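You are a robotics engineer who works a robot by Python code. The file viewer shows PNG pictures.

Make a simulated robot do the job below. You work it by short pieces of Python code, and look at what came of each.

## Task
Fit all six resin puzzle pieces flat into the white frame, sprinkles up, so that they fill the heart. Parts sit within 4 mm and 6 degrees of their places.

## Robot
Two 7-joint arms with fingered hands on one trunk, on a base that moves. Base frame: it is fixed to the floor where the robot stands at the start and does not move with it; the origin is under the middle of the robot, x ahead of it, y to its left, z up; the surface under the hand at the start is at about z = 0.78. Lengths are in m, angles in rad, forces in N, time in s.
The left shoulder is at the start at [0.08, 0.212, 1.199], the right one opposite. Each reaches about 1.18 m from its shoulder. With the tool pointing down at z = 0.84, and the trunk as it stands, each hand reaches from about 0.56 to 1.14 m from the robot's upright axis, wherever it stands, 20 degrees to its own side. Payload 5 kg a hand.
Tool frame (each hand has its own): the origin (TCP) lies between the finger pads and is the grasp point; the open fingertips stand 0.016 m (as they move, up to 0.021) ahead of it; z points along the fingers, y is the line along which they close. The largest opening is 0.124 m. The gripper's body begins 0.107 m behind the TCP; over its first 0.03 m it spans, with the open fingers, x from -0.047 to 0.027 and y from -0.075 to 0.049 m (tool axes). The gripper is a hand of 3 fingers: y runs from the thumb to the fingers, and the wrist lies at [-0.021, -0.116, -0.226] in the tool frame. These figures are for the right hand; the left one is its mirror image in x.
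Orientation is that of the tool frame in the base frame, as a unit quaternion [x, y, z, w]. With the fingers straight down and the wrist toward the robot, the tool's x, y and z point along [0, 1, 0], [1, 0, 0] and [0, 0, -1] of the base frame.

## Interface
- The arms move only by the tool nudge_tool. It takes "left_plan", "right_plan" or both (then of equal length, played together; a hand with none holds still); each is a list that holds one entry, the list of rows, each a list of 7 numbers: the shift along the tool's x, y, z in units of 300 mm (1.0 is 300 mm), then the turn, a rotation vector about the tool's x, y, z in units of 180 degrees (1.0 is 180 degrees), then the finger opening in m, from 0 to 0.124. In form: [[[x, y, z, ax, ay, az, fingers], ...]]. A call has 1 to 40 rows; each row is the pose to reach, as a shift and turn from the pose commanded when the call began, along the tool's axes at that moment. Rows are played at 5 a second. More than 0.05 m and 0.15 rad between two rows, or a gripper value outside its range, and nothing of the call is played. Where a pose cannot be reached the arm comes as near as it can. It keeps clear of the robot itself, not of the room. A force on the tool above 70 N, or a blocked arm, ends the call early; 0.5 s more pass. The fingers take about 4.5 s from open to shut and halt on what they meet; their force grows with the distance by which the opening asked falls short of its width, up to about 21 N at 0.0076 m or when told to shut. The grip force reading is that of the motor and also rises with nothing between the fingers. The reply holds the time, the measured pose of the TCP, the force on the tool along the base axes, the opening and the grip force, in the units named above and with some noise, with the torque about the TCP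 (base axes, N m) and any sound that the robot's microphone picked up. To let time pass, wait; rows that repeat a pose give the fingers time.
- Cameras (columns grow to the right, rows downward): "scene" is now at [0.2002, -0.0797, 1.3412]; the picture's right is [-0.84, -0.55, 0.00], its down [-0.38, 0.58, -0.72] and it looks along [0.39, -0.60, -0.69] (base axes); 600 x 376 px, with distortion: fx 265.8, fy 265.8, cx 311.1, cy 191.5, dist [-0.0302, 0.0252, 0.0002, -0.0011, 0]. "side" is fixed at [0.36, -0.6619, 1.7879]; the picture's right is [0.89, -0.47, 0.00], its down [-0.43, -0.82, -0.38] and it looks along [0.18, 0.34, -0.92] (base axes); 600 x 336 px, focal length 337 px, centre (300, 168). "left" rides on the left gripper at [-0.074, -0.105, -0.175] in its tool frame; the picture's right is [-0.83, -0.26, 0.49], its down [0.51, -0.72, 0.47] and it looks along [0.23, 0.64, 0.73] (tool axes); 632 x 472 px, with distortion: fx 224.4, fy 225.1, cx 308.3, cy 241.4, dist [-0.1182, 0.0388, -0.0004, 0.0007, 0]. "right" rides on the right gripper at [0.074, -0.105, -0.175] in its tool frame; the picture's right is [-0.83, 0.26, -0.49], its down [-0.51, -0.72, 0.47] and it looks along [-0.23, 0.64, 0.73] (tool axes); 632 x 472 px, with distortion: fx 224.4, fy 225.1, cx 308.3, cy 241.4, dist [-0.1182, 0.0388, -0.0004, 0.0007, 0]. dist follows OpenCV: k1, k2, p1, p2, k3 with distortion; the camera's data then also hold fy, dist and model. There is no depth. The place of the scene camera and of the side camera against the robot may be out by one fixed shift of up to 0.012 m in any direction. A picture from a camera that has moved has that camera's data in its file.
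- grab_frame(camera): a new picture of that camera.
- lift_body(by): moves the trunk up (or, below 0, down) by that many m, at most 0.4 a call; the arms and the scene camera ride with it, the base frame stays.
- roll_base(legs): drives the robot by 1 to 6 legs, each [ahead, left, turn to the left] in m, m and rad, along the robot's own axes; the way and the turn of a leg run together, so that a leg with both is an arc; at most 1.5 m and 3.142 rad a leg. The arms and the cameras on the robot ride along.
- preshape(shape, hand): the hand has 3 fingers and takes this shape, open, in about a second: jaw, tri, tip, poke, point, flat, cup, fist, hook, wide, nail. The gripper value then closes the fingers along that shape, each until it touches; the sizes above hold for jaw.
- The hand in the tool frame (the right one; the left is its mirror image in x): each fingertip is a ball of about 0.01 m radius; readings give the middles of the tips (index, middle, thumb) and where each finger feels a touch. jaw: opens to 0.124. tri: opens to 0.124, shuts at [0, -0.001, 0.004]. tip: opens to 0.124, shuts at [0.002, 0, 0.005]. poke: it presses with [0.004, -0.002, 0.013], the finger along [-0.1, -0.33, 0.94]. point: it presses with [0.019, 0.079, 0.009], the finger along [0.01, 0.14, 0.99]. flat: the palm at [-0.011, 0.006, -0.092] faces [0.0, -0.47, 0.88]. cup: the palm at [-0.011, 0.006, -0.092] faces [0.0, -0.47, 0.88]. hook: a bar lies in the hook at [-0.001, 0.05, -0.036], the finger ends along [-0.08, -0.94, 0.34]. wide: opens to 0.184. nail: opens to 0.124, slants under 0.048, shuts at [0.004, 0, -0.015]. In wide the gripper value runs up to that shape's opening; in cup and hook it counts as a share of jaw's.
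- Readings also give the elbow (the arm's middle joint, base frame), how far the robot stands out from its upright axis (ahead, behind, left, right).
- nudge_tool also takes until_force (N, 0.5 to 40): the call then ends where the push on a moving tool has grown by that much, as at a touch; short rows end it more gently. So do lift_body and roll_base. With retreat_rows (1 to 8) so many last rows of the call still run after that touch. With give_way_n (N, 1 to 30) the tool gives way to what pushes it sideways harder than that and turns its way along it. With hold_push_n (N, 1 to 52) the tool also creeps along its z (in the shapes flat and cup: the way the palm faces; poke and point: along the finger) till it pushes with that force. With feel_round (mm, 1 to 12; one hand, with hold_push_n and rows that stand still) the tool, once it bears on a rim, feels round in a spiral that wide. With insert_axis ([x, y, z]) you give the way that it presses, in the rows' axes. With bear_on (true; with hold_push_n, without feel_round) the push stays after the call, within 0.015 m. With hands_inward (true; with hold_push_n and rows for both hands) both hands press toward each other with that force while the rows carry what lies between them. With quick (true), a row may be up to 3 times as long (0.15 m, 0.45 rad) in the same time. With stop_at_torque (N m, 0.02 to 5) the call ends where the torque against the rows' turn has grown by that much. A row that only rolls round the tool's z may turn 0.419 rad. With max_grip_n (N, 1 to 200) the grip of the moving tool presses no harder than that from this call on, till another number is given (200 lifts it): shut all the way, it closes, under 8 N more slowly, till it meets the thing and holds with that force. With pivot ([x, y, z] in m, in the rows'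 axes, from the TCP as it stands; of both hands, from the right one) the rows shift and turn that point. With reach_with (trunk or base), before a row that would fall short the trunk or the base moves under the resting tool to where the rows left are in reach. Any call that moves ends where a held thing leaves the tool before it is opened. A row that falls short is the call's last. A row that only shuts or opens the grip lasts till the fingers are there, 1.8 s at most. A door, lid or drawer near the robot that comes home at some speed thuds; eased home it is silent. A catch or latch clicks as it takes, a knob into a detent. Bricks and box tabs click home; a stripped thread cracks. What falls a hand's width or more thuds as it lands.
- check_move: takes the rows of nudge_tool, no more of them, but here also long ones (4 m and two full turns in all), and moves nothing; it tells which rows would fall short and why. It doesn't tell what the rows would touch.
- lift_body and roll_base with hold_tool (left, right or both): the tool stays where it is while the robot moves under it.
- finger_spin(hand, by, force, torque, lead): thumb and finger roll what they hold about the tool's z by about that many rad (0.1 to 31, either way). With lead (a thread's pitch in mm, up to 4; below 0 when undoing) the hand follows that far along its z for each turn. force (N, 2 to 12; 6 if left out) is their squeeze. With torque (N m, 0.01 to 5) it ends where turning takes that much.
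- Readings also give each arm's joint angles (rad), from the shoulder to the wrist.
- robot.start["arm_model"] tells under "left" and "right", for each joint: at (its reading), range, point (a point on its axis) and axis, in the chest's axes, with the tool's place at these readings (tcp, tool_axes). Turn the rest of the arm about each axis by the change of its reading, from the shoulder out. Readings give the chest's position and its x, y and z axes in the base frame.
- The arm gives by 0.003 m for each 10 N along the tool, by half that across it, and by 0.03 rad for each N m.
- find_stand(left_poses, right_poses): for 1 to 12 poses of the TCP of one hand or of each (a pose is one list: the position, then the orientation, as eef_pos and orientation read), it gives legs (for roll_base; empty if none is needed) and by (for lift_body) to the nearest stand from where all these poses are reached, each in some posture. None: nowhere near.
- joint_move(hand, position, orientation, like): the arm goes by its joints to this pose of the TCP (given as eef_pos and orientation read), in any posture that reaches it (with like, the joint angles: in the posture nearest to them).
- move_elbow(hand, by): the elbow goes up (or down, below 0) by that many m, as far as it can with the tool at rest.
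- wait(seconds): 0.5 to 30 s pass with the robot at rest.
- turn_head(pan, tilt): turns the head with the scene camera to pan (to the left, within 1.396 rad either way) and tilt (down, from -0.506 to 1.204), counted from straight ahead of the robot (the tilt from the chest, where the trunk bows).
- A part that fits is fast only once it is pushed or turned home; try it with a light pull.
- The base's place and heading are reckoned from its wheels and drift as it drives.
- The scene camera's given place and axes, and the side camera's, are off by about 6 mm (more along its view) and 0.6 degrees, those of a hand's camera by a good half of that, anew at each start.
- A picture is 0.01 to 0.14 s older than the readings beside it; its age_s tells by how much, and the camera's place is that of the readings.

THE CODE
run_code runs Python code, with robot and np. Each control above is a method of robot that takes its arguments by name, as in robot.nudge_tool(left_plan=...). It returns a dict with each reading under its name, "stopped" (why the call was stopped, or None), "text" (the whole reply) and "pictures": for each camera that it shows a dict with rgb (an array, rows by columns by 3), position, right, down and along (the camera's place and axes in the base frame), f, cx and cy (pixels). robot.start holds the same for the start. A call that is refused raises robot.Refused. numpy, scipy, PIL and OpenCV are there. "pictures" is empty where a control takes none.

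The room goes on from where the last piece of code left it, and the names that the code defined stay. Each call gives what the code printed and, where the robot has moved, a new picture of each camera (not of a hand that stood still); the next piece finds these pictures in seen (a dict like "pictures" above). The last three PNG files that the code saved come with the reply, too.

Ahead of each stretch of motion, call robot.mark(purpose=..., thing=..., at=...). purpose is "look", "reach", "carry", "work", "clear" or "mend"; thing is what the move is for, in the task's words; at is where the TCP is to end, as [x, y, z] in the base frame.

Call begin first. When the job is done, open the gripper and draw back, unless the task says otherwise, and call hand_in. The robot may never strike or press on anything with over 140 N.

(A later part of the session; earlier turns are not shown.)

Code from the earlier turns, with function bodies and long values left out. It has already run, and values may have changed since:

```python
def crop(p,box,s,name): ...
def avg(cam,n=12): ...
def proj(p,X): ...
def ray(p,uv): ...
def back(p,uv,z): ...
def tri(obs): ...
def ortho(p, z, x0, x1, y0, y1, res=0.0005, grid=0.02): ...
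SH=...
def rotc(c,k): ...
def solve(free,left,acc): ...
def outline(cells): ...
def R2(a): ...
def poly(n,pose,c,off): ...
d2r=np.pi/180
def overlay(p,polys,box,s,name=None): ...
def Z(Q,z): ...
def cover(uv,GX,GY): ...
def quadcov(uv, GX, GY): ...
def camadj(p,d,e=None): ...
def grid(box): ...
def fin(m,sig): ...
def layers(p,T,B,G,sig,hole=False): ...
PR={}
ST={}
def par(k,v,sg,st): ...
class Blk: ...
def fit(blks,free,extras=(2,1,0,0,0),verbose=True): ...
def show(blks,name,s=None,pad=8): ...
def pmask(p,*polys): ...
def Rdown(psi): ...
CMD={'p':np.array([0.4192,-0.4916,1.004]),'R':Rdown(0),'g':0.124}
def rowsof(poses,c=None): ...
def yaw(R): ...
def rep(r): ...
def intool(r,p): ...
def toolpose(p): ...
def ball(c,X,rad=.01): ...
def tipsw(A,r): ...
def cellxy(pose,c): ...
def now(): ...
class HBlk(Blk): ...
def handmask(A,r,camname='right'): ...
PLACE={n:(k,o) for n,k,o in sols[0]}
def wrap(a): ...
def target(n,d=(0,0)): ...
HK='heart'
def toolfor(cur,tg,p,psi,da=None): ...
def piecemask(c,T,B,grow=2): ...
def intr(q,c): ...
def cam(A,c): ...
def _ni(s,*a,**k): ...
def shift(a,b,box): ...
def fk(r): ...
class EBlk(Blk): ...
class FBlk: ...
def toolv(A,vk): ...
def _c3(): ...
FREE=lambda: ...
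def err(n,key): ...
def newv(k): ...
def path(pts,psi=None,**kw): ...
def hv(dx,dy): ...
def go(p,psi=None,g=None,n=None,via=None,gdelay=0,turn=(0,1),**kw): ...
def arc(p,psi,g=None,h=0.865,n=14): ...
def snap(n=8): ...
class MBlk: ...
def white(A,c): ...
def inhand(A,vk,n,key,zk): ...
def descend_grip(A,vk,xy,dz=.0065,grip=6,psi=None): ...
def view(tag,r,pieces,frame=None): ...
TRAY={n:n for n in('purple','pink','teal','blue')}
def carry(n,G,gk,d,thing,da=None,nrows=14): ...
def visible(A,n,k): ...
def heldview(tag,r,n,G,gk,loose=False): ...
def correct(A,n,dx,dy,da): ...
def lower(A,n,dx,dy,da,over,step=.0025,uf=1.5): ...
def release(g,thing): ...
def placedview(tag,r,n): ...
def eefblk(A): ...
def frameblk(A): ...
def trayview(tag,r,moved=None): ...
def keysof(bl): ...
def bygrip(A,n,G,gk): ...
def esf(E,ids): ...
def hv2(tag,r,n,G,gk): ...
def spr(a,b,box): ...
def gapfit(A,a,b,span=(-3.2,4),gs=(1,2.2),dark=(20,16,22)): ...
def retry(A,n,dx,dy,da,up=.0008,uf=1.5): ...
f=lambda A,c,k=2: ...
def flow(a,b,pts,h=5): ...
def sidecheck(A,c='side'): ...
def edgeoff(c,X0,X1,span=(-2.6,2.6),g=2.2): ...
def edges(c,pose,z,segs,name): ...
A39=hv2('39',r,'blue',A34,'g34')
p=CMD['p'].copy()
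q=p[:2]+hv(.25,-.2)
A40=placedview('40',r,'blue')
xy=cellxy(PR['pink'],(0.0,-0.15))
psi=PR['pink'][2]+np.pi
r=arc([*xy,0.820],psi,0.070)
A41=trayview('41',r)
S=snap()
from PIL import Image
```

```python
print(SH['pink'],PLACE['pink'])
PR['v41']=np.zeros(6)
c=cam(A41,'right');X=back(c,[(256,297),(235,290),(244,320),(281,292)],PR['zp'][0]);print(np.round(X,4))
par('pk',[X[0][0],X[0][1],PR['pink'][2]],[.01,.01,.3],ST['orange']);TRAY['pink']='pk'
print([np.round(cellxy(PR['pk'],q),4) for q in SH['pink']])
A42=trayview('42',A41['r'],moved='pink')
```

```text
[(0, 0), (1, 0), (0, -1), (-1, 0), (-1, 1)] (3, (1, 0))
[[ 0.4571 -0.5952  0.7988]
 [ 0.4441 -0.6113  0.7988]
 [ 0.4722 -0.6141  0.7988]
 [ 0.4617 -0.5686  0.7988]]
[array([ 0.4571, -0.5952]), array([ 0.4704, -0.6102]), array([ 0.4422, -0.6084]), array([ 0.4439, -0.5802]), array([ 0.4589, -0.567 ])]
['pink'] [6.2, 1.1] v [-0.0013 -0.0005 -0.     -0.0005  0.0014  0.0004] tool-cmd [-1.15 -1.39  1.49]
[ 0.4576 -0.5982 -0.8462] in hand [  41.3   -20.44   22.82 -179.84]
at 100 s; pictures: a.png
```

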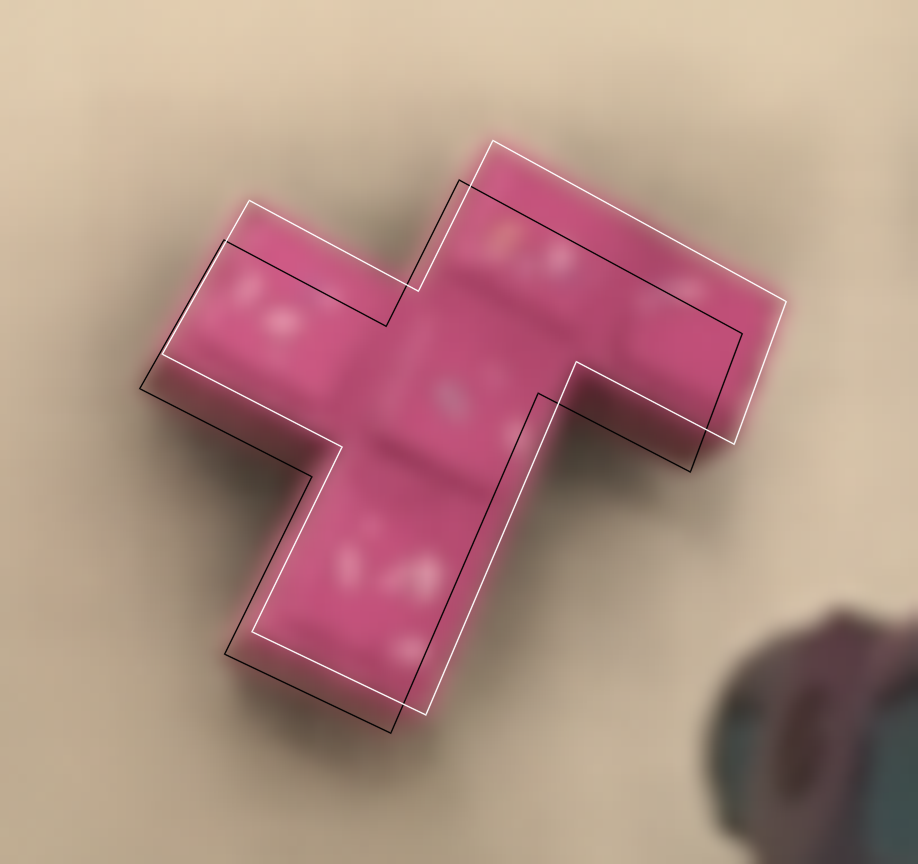

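```python
q=PR['g42'];xy=cellxy(q,(0,-0.15));psi=q[2]+np.pi
robot.mark(purpose='reach',thing='pink resin puzzle piece',at=[float(xy[0]),float(xy[1]),0.8035])
r=go([xy[0],xy[1],0.818],psi,n=5)
A43=trayview('43',r,moved='pink')
crop(A43['right'],(245,235,365,355),8,'c.png');crop(A43['scene'],(255,120,405,240),7,'b.png')
```

```text
t 101.4 stop None pos [0.4539, -0.6011, 0.819] yaw 131.33 z [ 0.0012  0.0026 -1.    ] F [0.3, 0.1, 0.4] w 0.0683 gf 0.0 tips [[-0.0001, 0.0456, 0.0054], [-0.0122, -0.0041, -0.0572], [-0.0011, -0.0462, 0.0028]] {'stopped': None, 'text': "clock: 101.4\nleft_eef_pos: [0.7234, -0.1028, 1.0965]\nleft_orientation: [0.707, 0.707, 0.0, 0.0]\nleft_wrist_force: [0.6, -0.2, 0.9]\nleft_wrist_torque: [0.0, -0.02, -0.04]\nleft_width: 0.1236\nleft_gripper_force: 0.0\nleft_shape: jaw\nleft_fingertips: [[-0.0083, 0.0715, 0.0041], [0.0163, 0.0731, 0.0054], [-0.0004, -0.0719, 0.0022]]\nleft_joint angles: [1.763, 0.188, -0.916, 1.838, 0.635, -2.009, 1.086]\nleft_elbow: [0.5345, 0.2742, 1.0637]\nright_eef_pos: [0.4539, -0.6011, 0.819]\nright_orientation: [-0.353, 0.936, 0.001, 0.001]\nright_wrist_force: [0.3, 0.1, 0.4]\nright_wrist_torque: [0.01, -0.01, -0.02]\nright_width: 0.0683\nright_gripper_force: 0.0\nright_shape: tip\nright_fingertips: [[-0.0001, 0.0456, 0.0054], [-0.0122, -0.0041, -0.0572], [-0.0011, -0.0462, 0.0028]]\nright_joint angles: [-0.187, 2.255, -0.314, 1.656, -0.328, 1.157, 0.344]\nright_elbow: [0.2968, -0.5868, 1.399]\nright joints allow a turn about the tool's z of: [4.712, -5.934]\ntrunk travel left (down, up): [-0.395, 0.169]\nrobot x, y, heading: [-0.0015, 0.0003, 0.005]\nstands out: [0.819, 0.273, 0.354, 0.765]\nchest position: [0.0624, -0.0005, 1.2099]\nchest axes: [[0.8658, 0.0001, -0.5004], [0.0, 1.0, 0.0002], [0.5004, -0.0002, 0.8658]]\nhead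 pan, tilt: [-0.993, 0.766]", 'clock': 101.4, 'left_eef_pos': [0.7234, -0.1028, 1.0965], 'left_orientation': [0.707, 0.707, 0.0, 0.0], 'left_wrist_force': [0.6, -0.2, 0.9], 'left_wrist_torque': [0.0, -0.02, -0.04], 'left_width': 0.1236, 'left_gripper_force': 0.0, 'left_shape': 'jaw', 'left_fingertips': [[-0.0083, 0.0715, 0.0041], [0.0163, 0.0731, 0.0054], [-0.0004, -0.0719, 0.0022]], 'left_joint angles': [1.763, 0.188, -0.916, 1.838, 0.635, -2.009, 1.086], 'left_elbow': [0.5345, 0.2742, 1.0637], 'right_eef_pos': [0.4539, -0.6011, 0.819], 'right_orientation': [-0.353, 0.936, 0.001, 0.001], 'right_wrist_force': [0.3, 0.1, 0.4], 'right_wrist_torque': [0.01, -0.01, -0.02], 'right_width': 0.0683, 'right_gripper_force': 0.0, 'right_shape': 'tip', 'right_fingertips': [[-0.0001, 0.0456, 0.0054], [-0.0122, -0.0041, -0.0572], [-0.0011, -0.0462, 0.0028]], 'right_joint angles': [-0.187, 2.255, -0.314, 1.656, -0.328, 1.157, 0.344], 'right_elbow': [0.2968, -0.5868, 1.399], "right joints allow a turn about the tool's z of": [4.712, -5.934], 'trunk travel left (down, up)': [-0.395, 0.169], 'robot x, y, heading': [-0.0015, 0.0003, 0.005], 'stands out': [0.819, 0.273, 0.354, 0.765], 'chest position': [0.0624, -0.0005, 1.2099], 'chest axes': [[0.8658, 0.0001, -0.5004], [0.0, 1.0, 0.0002], [0.5004, -0.0002, 0.8658]], 'head pan, tilt': [-0.993, 0.766]}
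['pink'] [6.8, 0.3, 0.9] v [-0.0012  0.0002  0.0003 -0.0008  0.0004 -0.0007] tool-cmd [-0.96 -0.21  0.77]
[ 0.4584 -0.5975 -0.8572] in hand [ -4.85   3.5   19.95 179.57]
at 101 s; pictures: scene, right, side, a.png, c.png, b.png
```

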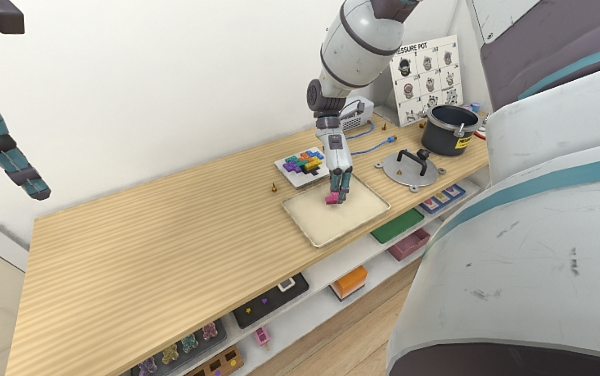

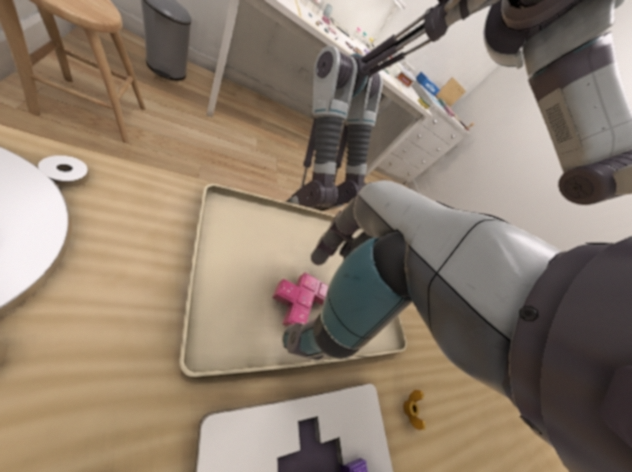

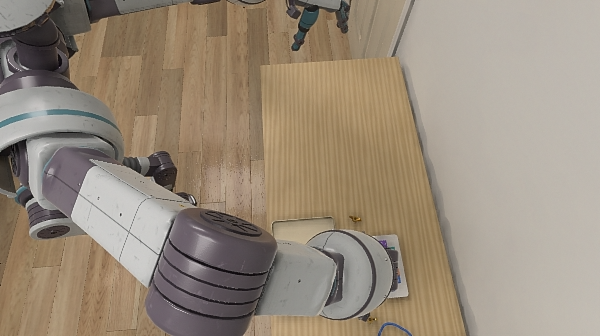

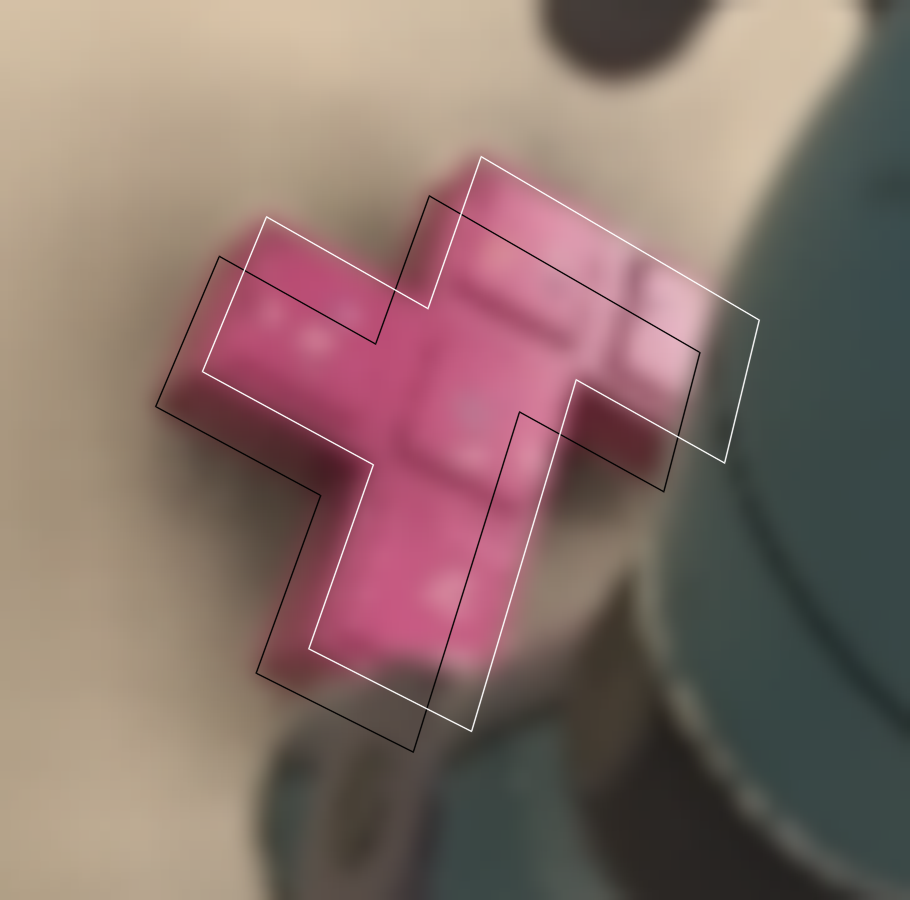

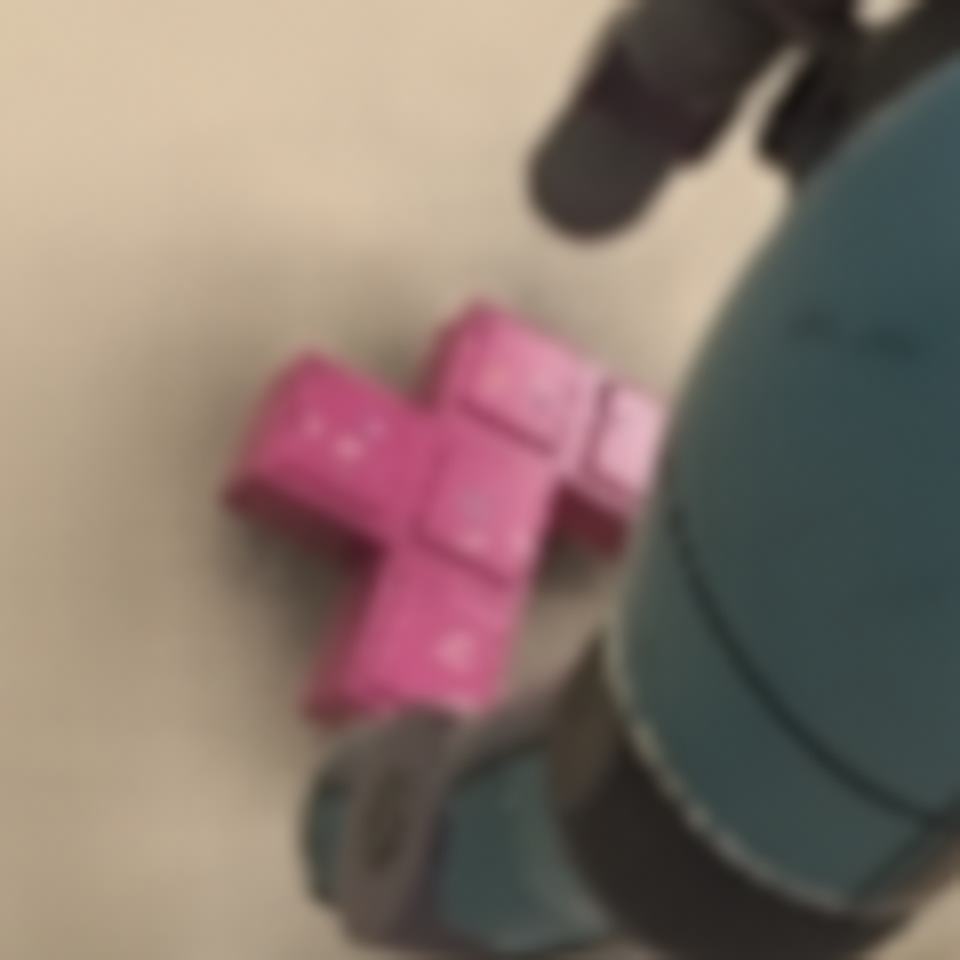

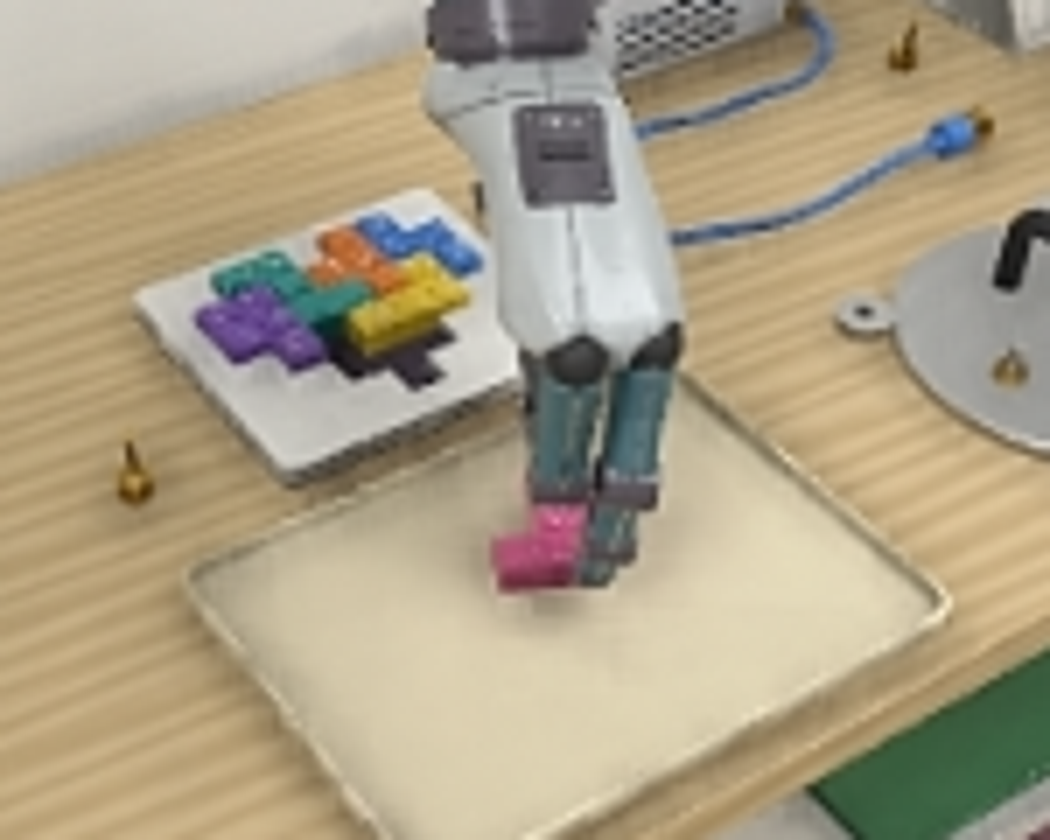

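```python
q=PR['g43'];xy=cellxy(q,(0,-0.15));psi=(PR['g42'][2]+q[2])/2+np.pi
_rep=rep
def rep(r):
    print('t',r['clock'],'stop',r['stopped'],'pos',r['right_eef_pos'],'F',r['right_wrist_force'],'T',r['right_wrist_torque'],'w',r['right_width'],'gf',r['right_gripper_force'],'tips',r['right_fingertips'],{k:v for k,v in r.items() if 'touch' in k or 'sound' in k or 'mean' in k})
    return r
r=descend_grip(A43,'v43',xy,dz=.0045,grip=8,psi=psi)
G44=trayview('44',r,moved='pink')
crop(G44['right'],(245,235,365,355),8,'c.png')
```

```text
t 102.7 stop None pos [0.4559, -0.6011, 0.8048] F [0.4, 0.5, -0.4] T [0.01, 0.02, -0.01] w 0.0683 gf 0.0 tips [[-0.0001, 0.0456, 0.0054], [-0.0122, -0.0041, -0.0572], [-0.0011, -0.0462, 0.0028]] {}
t 104.2 stop None pos [0.456, -0.6011, 0.8049] F [0.0, -0.4, 0.2] T [-0.06, -0.03, -0.01] w 0.0532 gf 7.8 tips [[0.0007, 0.037, 0.005], [-0.0125, -0.0048, -0.064], [0.0, -0.038, 0.0048]] {'left_mean force': [-0.16, -0.01, -0.01], 'right_mean force': [-0.02, 0.04, 0.42], 'right_touch': [[-0.0003, 0.0303, 0.0052], None, [0.0001, -0.0297, 0.0052]]}
['pink'] [5.8, 0.3, 1.5] v [ 0.0003  0.0006  0.0002  0.     -0.0014 -0.0009] tool-cmd [-0.49 -0.67  1.58]
[ 0.4582 -0.5976 -0.8504] in hand [ -2.72   4.6    5.31 179.94]
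at 104 s; pictures: scene, right, side, a.png, c.png
```

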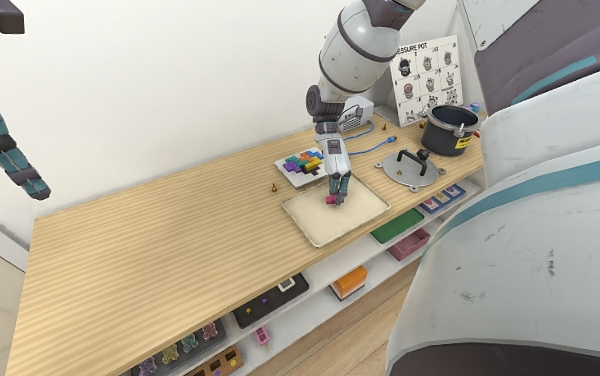

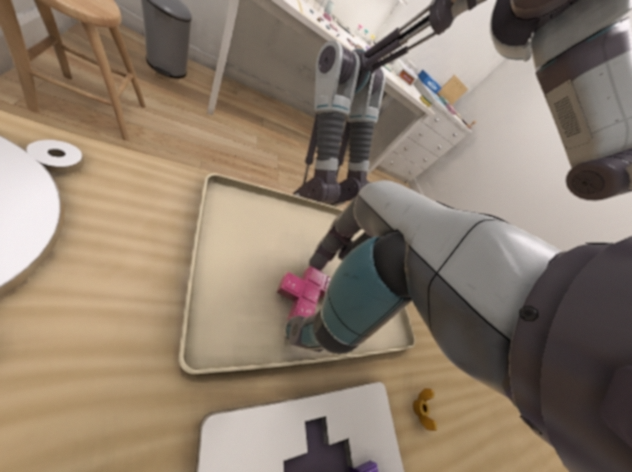

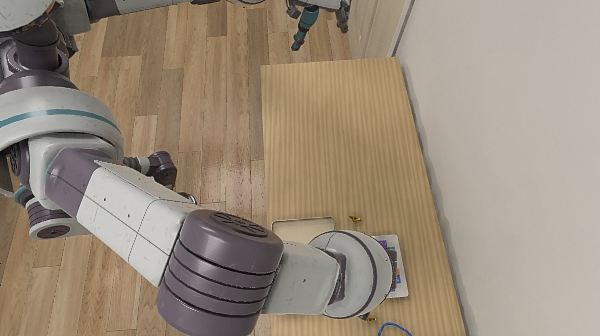

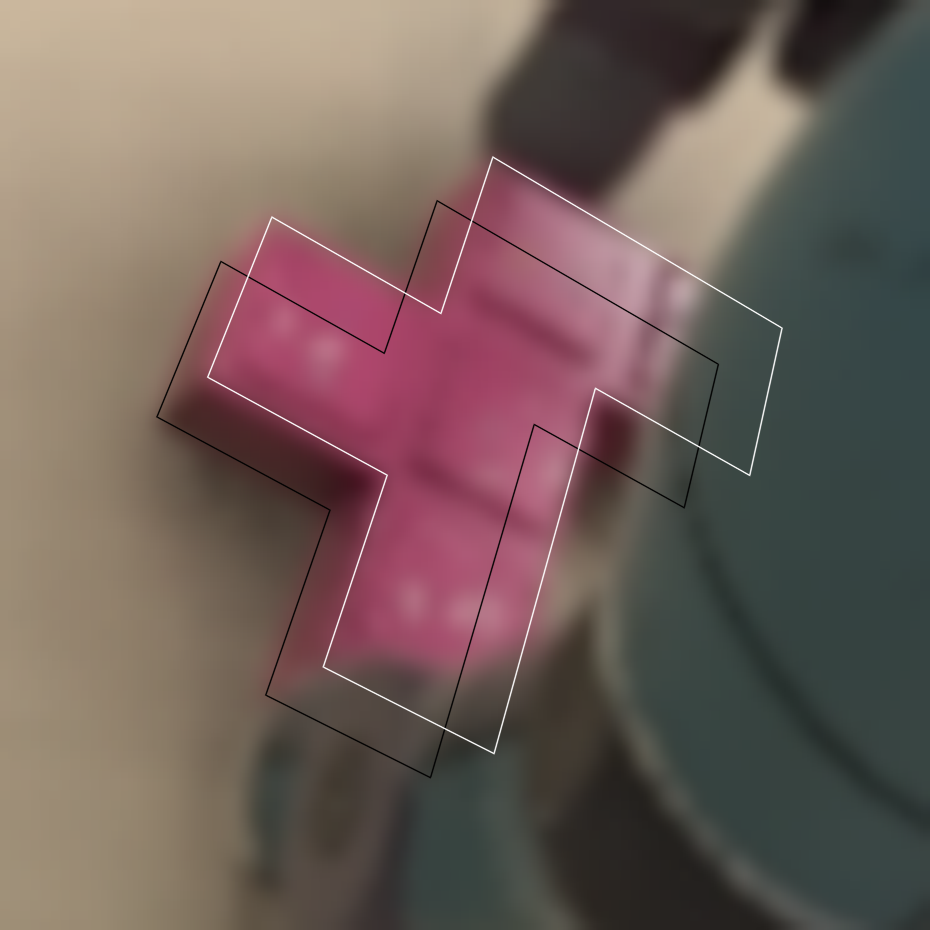

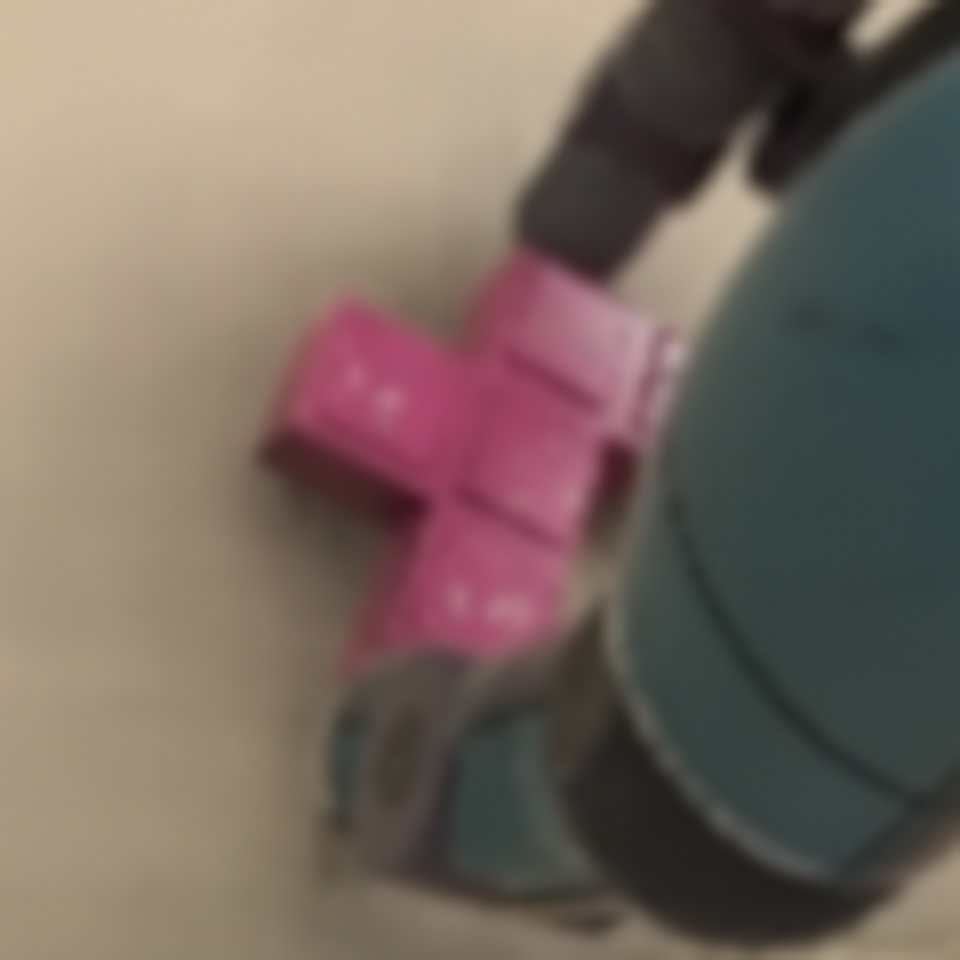

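```python
r=carry('pink',G44,'g44',(-0.5,0.0),'pink resin puzzle piece',nrows=13)
print(CMD['psi']/d2r)
A45=hv2('45',r,'pink',G44,'g44')
```

```text
t 107.2 stop None pos [0.5753, -0.6572, 0.822] F [0.4, -0.4, -0.6] T [0.01, 0.01, 0.03] w 0.0525 gf 8.6 tips [[0.0007, 0.037, 0.005], [-0.0119, -0.0036, -0.0706], [-0.0013, -0.0374, 0.0042]] {'right_touch': [[0.0004, 0.03, 0.0055], None, [-0.0014, -0.0297, 0.0063]]}
66.19928810448263
v [-0.0003 -0.0001  0.0003  0.0008  0.     -0.001 ] tool-cmd [ 0.15 -1.56 -0.23] yaw-cmd -0.22 edge rms 0.14 n 47 sc 13.9
in hand: tray [ -2.72   4.6    5.31 179.94] now [  -2.97    4.32    5.31 -178.77]
pink off in heart axes mm [ 0.51 -1.68] deg 0.93 top over frame mm 22.6 tilt deg [-0.   0.1]
by tray grip: pink off in heart axes mm [ 0.26 -1.4 ] deg -0.35 
in hand [ -2.72   4.6    5.31 179.94]
pink off in heart axes mm [ 0.26 -1.4 ] deg -0.35 top over frame mm 22.6 tilt deg [0. 0.]
at 107 s; pictures: scene, right, side, a.png, b.png, c.png
```

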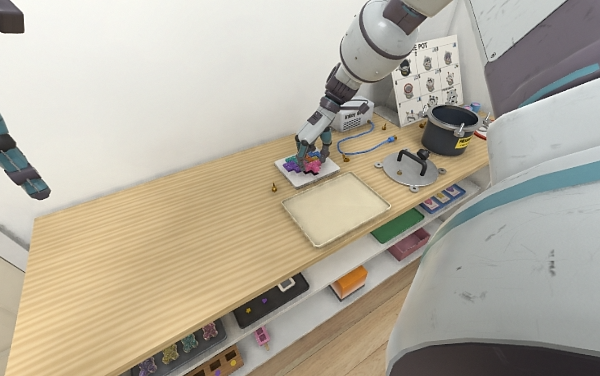

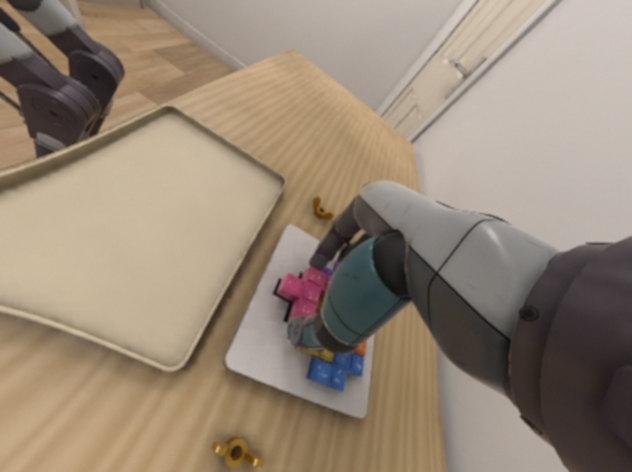

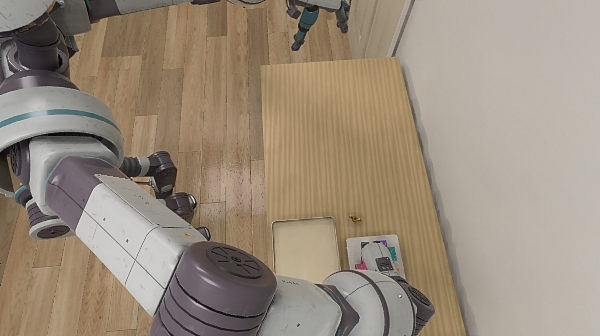

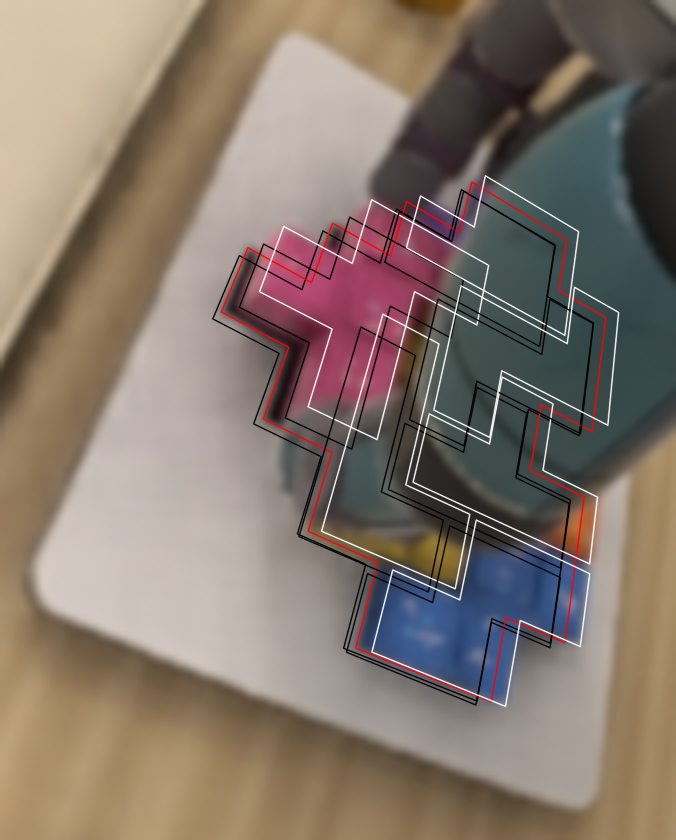

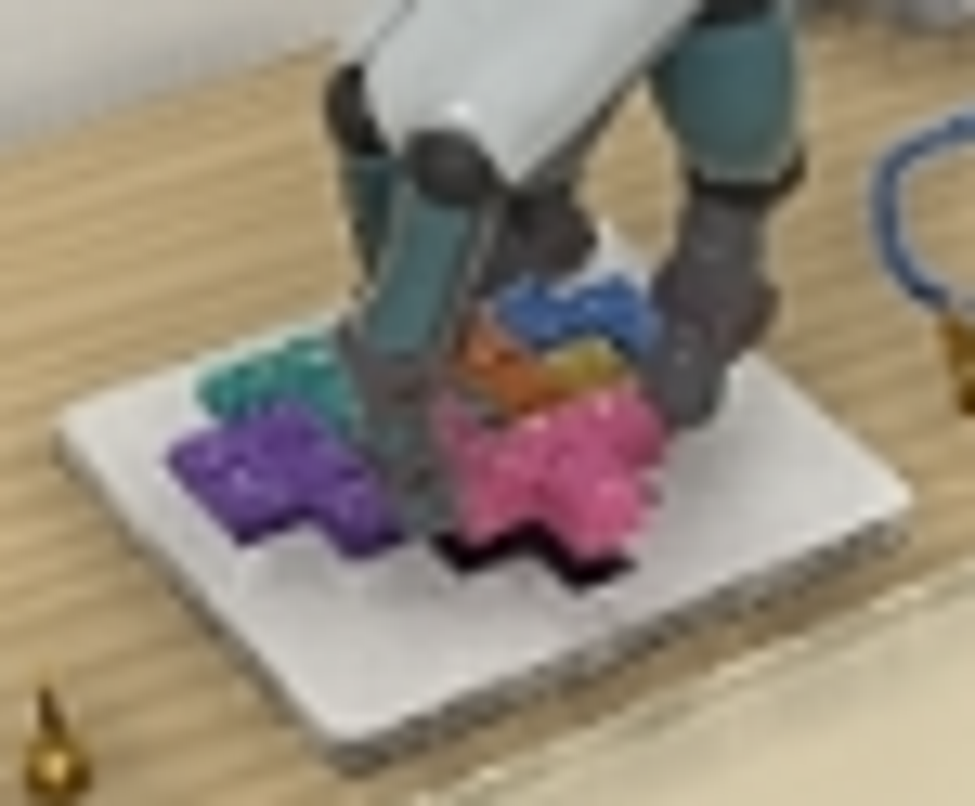

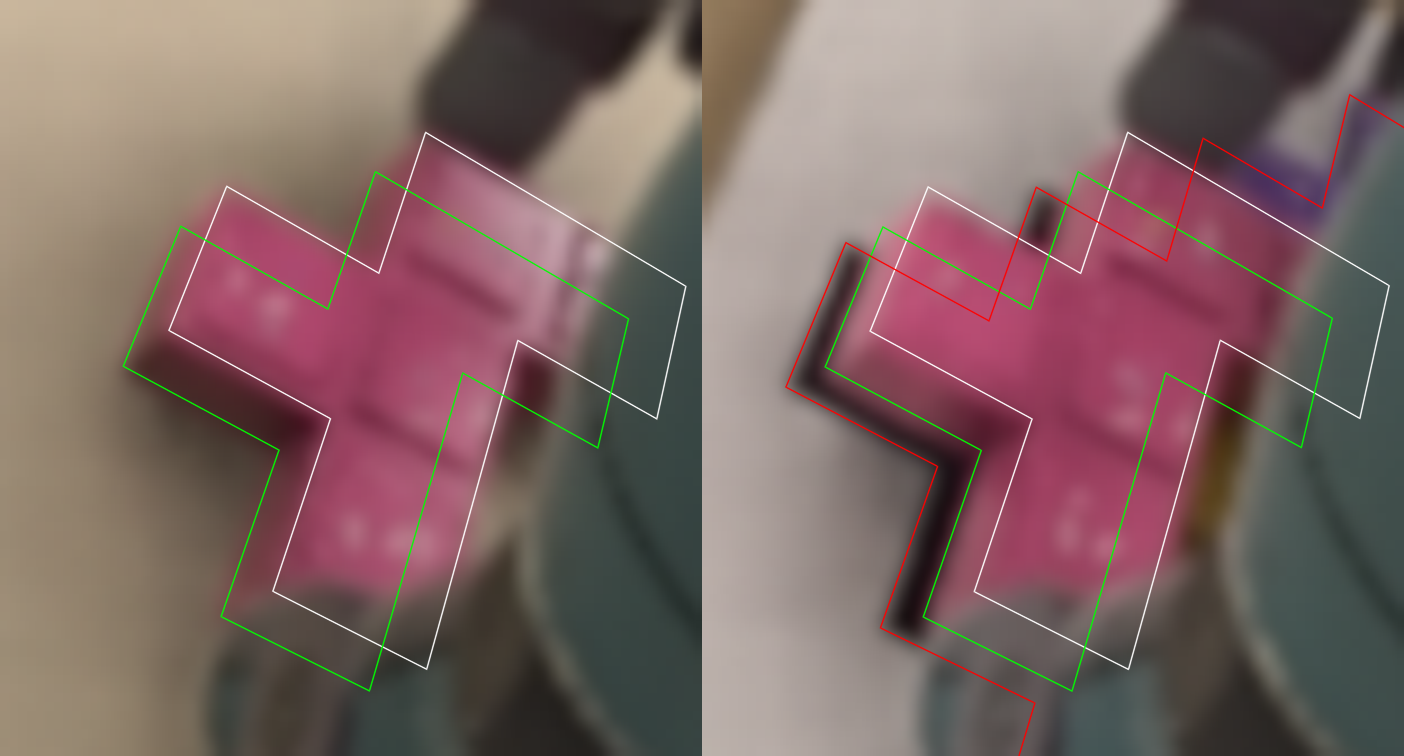

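```python
segs=[((-.3,-1.5),(.3,-1.5),1),((.5,-1.3),(.5,-.7),1),((.7,-.5),(1.3,-.5),1),((-.5,-.9),(-.5,-1.35),0),((-1.35,-.5),(-.95,-.5),1),((1.1,.5),(.2,.5),0),((-1.5,.1),(-1.5,-.35),0)]
edges(G44['B'][0].camera(),PR['g44'],PR['zp'][0],segs,'tray')
edges(A45['M'].camera(),PR['h45'],PR['h45'][3],segs,'now ')
def prof(c,rgb,pose,z,a,b,n=(1,0),rng=np.arange(-4,4.1,.5),ch=0):
    from scipy.ndimage import map_coordinates
    out=[]
    for s in rng:
        X=np.array([[*cellxy(pose,np.array(a)*(1-t)+np.array(b)*t+np.array(n)*s/20),z] for t in np.linspace(0,1,15)]);u=proj(c,X)
        out.append(map_coordinates(rgb[...,ch],[u[:,1],u[:,0]],order=3).mean())
    return np.array(out)
for nm,c,A,p,z in(('tray',G44['B'][0].camera(),G44,PR['g44'],PR['zp'][0]),('now',A45['M'].camera(),A45,PR['h45'],PR['h45'][3])):
    for a,b,n in(((-.5,-.3),(-.5,.3),(1,0)),((.5,-.3),(.5,.3),(1,0)),((-.3,-.5),(.3,-.5),(0,1))):
        print(nm,a,b,np.round(prof(c,A['right']['rgbf'],p,z,a,b,n)).astype(int))
```

```text
tray (-0.3, -1.5) (0.3, -1.5) bottom in  95 out 124  off g1 -0.35 g2.2 -0.24 rms 1.2
tray (0.5, -1.3) (0.5, -0.7) bottom in  48 out  69  off g1  0.67 g2.2  0.83 rms 2.7
tray (0.7, -0.5) (1.3, -0.5) bottom in  75 out  86  off g1  0.05 g2.2  0.12 rms 0.7
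tray (-0.5, -0.9) (-0.5, -1.35) top    in 105 out 114  off g1 -0.65 g2.2 -0.57 rms 1.2
tray (-1.35, -0.5) (-0.95, -0.5) bottom in  89 out 102  off g1 -0.15 g2.2 -0.08 rms 1.5
tray (1.1, 0.5) (0.2, 0.5) top    in 111 out  89  off g1  1.57 g2.2  1.40 rms 13.8
tray (-1.5, 0.1) (-1.5, -0.35) top    in 121 out  45  off g1 -0.59 g2.2 -1.09 rms 1.9
now  (-0.3, -1.5) (0.3, -1.5) bottom in 156 out  75  off g1 -1.51 g2.2 -1.81 rms 17.0
now  (0.5, -1.3) (0.5, -0.7) bottom in  83 out  38  off g1  0.69 g2.2  0.38 rms 3.2
now  (0.7, -0.5) (1.3, -0.5) bottom in 110 out  26  off g1 -1.06 g2.2 -1.61 rms 5.8
now  (-0.5, -0.9) (-0.5, -1.35) top    in 109 out 147  off g1 -1.13 g2.2 -0.99 rms 4.2
now  (-1.35, -0.5) (-0.95, -0.5) bottom in 122 out  81  off g1 -0.68 g2.2 -1.03 rms 8.8
now  (1.1, 0.5) (0.2, 0.5) top    in 102 out  70  off g1  0.82 g2.2  0.67 rms 5.7
now  (-1.5, 0.1) (-1.5, -0.35) top    in  92 out  54  off g1 -0.71 g2.2 -0.98 rms 1.9
tray (-0.5, -0.3) (-0.5, 0.3) [140 136 135 138 142 148 152 155 157 158 158 158 158 158 159 160 161]
tray (0.5, -0.3) (0.5, 0.3) [146 140 138 139 144 150 156 160 163 164 166 167 167 168 168 167 167]
tray (-0.3, -0.5) (0.3, -0.5) [168 167 165 163 161 160 159 158 158 157 155 153 151 149 147 147 149]
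now (-0.5, -0.3) (-0.5, 0.3) [139 135 133 134 138 143 148 151 154 156 157 159 159 160 160 160 161]
now (0.5, -0.3) (0.5, 0.3) [144 138 135 135 137 141 146 149 152 154 155 156 157 158 159 161 162]
now (-0.3, -0.5) (0.3, -0.5) [172 171 169 166 163 160 158 156 155 155 154 154 153 152 152 153 153]
at 107 s; pictures: none, as the robot has not moved
```

```python
for k in range(3,46):
    for pre in 'AG':
        A=globals().get(pre+str(k))
        if isinstance(A,dict) and 'vk' in A and 'cmd' in A:
            p,R=toolv(A,A['vk']);d=(p-A['cmd'])*1e3
            print(pre,k,'psi %.0f'%(A['psi']/d2r),'cmd',np.round(A['cmd'],4),'tool-cmd heart',np.round(R2(-PR[HK][2])@d[:2],2),'z %.2f'%d[2],'yaw %.2f'%(wrap(yaw(R)-A['psi'])/d2r),'held' if 'hk' in A else '')
```

```text
A 10 psi 71 cmd [ 0.343 -0.597  0.818] tool-cmd heart [-1.89 -0.68] z 0.77 yaw -0.51 
A 11 psi 71 cmd [ 0.345  -0.5971  0.8028] tool-cmd heart [-0.17 -1.41] z -0.23 yaw 0.12 
A 12 psi 66 cmd [ 0.5931 -0.685   0.82  ] tool-cmd heart [ 0.74 -0.7 ] z 0.86 yaw -0.02 held
A 13 psi 67 cmd [ 0.5917 -0.6841  0.8098] tool-cmd heart [ 1.01 -0.35] z -0.72 yaw -0.07 held
A 14 psi 67 cmd [ 0.5917 -0.6841  0.8084] tool-cmd heart [ 1.12 -0.14] z -0.25 yaw -0.07 held
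A 15 psi 67 cmd [ 0.5917 -0.6841  0.8087] tool-cmd heart [-0.08 -1.48] z -0.62 yaw -0.03 
A 16 psi 59 cmd [ 0.3896 -0.531   0.82  ] tool-cmd heart [ 0.83 -0.96] z -0.43 yaw -0.26 
A 17 psi 59 cmd [ 0.3886 -0.5304  0.8039] tool-cmd heart [ 0.59 -0.76] z -0.12 yaw -0.21 
A 18 psi -114 cmd [ 0.6406 -0.6299  0.8216] tool-cmd heart [-0.77 -1.78] z 0.00 yaw -0.18 held
A 19 psi -114 cmd [ 0.6414 -0.6283  0.8118] tool-cmd heart [-0.51 -1.  ] z -0.80 yaw -0.22 held
A 20 psi -114 cmd [ 0.6412 -0.6285  0.81  ] tool-cmd heart [-0.28 -1.51] z 0.03 yaw -0.27 held
A 21 psi -114 cmd [ 0.6418 -0.6292  0.8101] tool-cmd heart [ 0.13 -1.78] z -0.47 yaw -0.29 held
A 22 psi -114 cmd [ 0.6418 -0.6292  0.8101] tool-cmd heart [ 0.04 -1.82] z -0.60 yaw -0.26 
A 23 psi -114 cmd [ 0.6458 -0.6231  0.8092] tool-cmd heart [-0.8  -1.66] z -0.53 yaw -0.27 
A 24 psi 24 cmd [ 0.4163 -0.6373  0.82  ] tool-cmd heart [-0.55 -1.36] z 0.28 yaw -0.17 
A 25 psi 24 cmd [ 0.417  -0.636   0.8029] tool-cmd heart [-0.9  -1.47] z -0.25 yaw -0.27 
A 26 psi -24 cmd [ 0.641  -0.6619  0.8206] tool-cmd heart [-0.35 -1.35] z -1.02 yaw 0.11 held
A 27 psi -24 cmd [ 0.6429 -0.6606  0.8113] tool-cmd heart [-0.15 -2.5 ] z -0.63 yaw -0.17 held
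A 28 psi -24 cmd [ 0.6436 -0.6585  0.8116] tool-cmd heart [ 0.24 -2.43] z -1.22 yaw -0.16 held
A 29 psi -24 cmd [ 0.6428 -0.659   0.8084] tool-cmd heart [-0.22 -2.03] z -0.11 yaw -0.16 held
A 30 psi -24 cmd [ 0.6427 -0.6602  0.8091] tool-cmd heart [ 0.21 -1.48] z -0.87 yaw -0.16 held
A 31 psi -24 cmd [ 0.6425 -0.6604  0.8083] tool-cmd heart [ 0.04 -1.91] z -0.11 yaw -0.17 held
A 32 psi -24 cmd [ 0.6427 -0.66    0.8083] tool-cmd heart [ 0.55 -1.66] z -0.12 yaw -0.17 
A 33 psi -23 cmd [ 0.5123 -0.5013  0.819 ] tool-cmd heart [ 0.51 -0.59] z -0.19 yaw -0.16 
A 34 psi -23 cmd [ 0.5122 -0.5002  0.8037] tool-cmd heart [-1.47 -1.31] z -0.79 yaw -0.11 
A 35 psi -25 cmd [ 0.5998 -0.7356  0.8201] tool-cmd heart [ 0.02 -1.18] z 0.56 yaw -0.08 held
A 36 psi -25 cmd [ 0.6003 -0.7345  0.8101] tool-cmd heart [ 0.17 -2.68] z 0.76 yaw -0.10 held
A 37 psi -25 cmd [ 0.6011 -0.7314  0.8098] tool-cmd heart [-0.19 -2.1 ] z 0.78 yaw -0.12 held
A 38 psi -25 cmd [ 0.6011 -0.7317  0.8085] tool-cmd heart [ 0.4  -2.17] z 0.43 yaw -0.12 held
A 39 psi -25 cmd [ 0.6003 -0.7312  0.8076] tool-cmd heart [ 0.45 -1.87] z 1.16 yaw -0.13 held
A 40 psi -25 cmd [ 0.6005 -0.7315  0.8077] tool-cmd heart [ 0.17 -1.76] z 1.04 yaw -0.15 
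A 41 psi 132 cmd [ 0.4738 -0.5511  0.82  ] tool-cmd heart [ 0.69 -0.55] z 1.56 yaw -0.18 
A 42 psi 132 cmd [ 0.4738 -0.5511  0.82  ] tool-cmd heart [-0.5  -1.74] z 1.49 yaw -0.16 
A 43 psi 132 cmd [ 0.4554 -0.6002  0.818 ] tool-cmd heart [-0.8  -0.57] z 0.77 yaw -0.20 
G 44 psi 131 cmd [ 0.4571 -0.5992  0.8026] tool-cmd heart [-0.18 -0.81] z 1.58 yaw 0.13 
A 45 psi 66 cmd [ 0.5763 -0.6561  0.8213] tool-cmd heart [ 0.76 -1.37] z -0.23 yaw -0.22 held
at 107 s; pictures: none, as the robot has not moved
```

```python
r=lower(A45,'pink',-1.25,1.3,-0.5,1.8)
A46=hv2('46',r,'pink',G44,'g44')
def gaps(A):
    for a,b in(((-.5,.25),(-.5,-.3)),((-.25,-.5),(.25,-.5)),((.5,-.75),(.5,-1.2))):print(a,b);gapfit(A,a,b)
    c=A['M'].camera();p=PR[A['hk']]
    for a,b,n in(((-.5,-.3),(-.5,.3),(1,0)),((.5,-.3),(.5,.3),(1,0))):print(np.round(prof(c,A['right']['rgbf'],p,p[3],a,b,n,np.arange(-5,1,.5))).astype(int))
gaps(A46)
```

```text
t 108.6 stop None pos [0.5753, -0.6553, 0.8127] F [-0.1, -0.1, 0.4] T [0.0, 0.02, 0.0] w 0.0528 gf 7.6 tips [[0.0007, 0.037, 0.005], [-0.0119, -0.0036, -0.0706], [0.0, -0.0373, 0.0037]] {'right_touch': [[0.0, 0.0304, 0.0048], None, [0.0, -0.0299, 0.006]]}
v [-0.0007 -0.0002  0.0006  0.001   0.0002 -0.0013] tool-cmd [ 0.55 -1.47  0.21] yaw-cmd -0.12 edge rms 0.14 n 46 sc 14.4
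in hand: tray [ -2.72   4.6    5.31 179.94] now [  -2.76    4.3     5.31 -179.29]
pink off in heart axes mm [-0.59 -0.11] deg 0.01 top over frame mm 14.5 tilt deg [-0. -0.]
by tray grip: pink off in heart axes mm [-0.63  0.19] deg -0.76 
in hand [ -2.72   4.6    5.31 179.94]
pink off in heart axes mm [-0.63  0.19] deg -0.76 top over frame mm 14.5 tilt deg [0. 0.]
(-0.5, 0.25) (-0.5, -0.3)
[89, 100, 100, 109, 116, 117, 122, 121, 126, 127, 129, 135, 140, 145, 149, 152, 153, 155] px/mm 0.97
  g 1 [121.12 154.02   0.66   0.66] gap mm -0.00 rms 6.6
  g 2.2 [121.14 154.06   0.75   0.75] gap mm -0.00 rms 6.6
(-0.25, -0.5) (0.25, -0.5)
[68, 68, 68, 69, 68, 66, 63, 60, 58, 63, 74, 84, 95, 100, 103, 108, 102, 105] px/mm 0.93
  g 1 [ 68.58 106.92  -0.89   0.01] gap mm 0.96 rms 8.1
  g 2.2 [ 68.58 107.21  -1.07   0.37] gap mm 1.55 rms 8.1
(0.5, -0.75) (0.5, -1.2)
[98, 97, 99, 97, 98, 96, 96, 93, 92, 89, 87, 89, 93, 94, 96, 100, 96, 102] px/mm 0.97
  g 1 [97.46 99.59  0.09  0.41] gap mm 0.33 rms 8.4
  g 2.2 [97.44 99.57 -0.03  0.54] gap mm 0.58 rms 8.4
[153 149 145 142 140 141 143 146 150 153 155 156]
[166 161 154 147 142 140 142 146 150 155 157 159]
at 109 s; pictures: scene, right, side, a.png, b.png, c.png
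```

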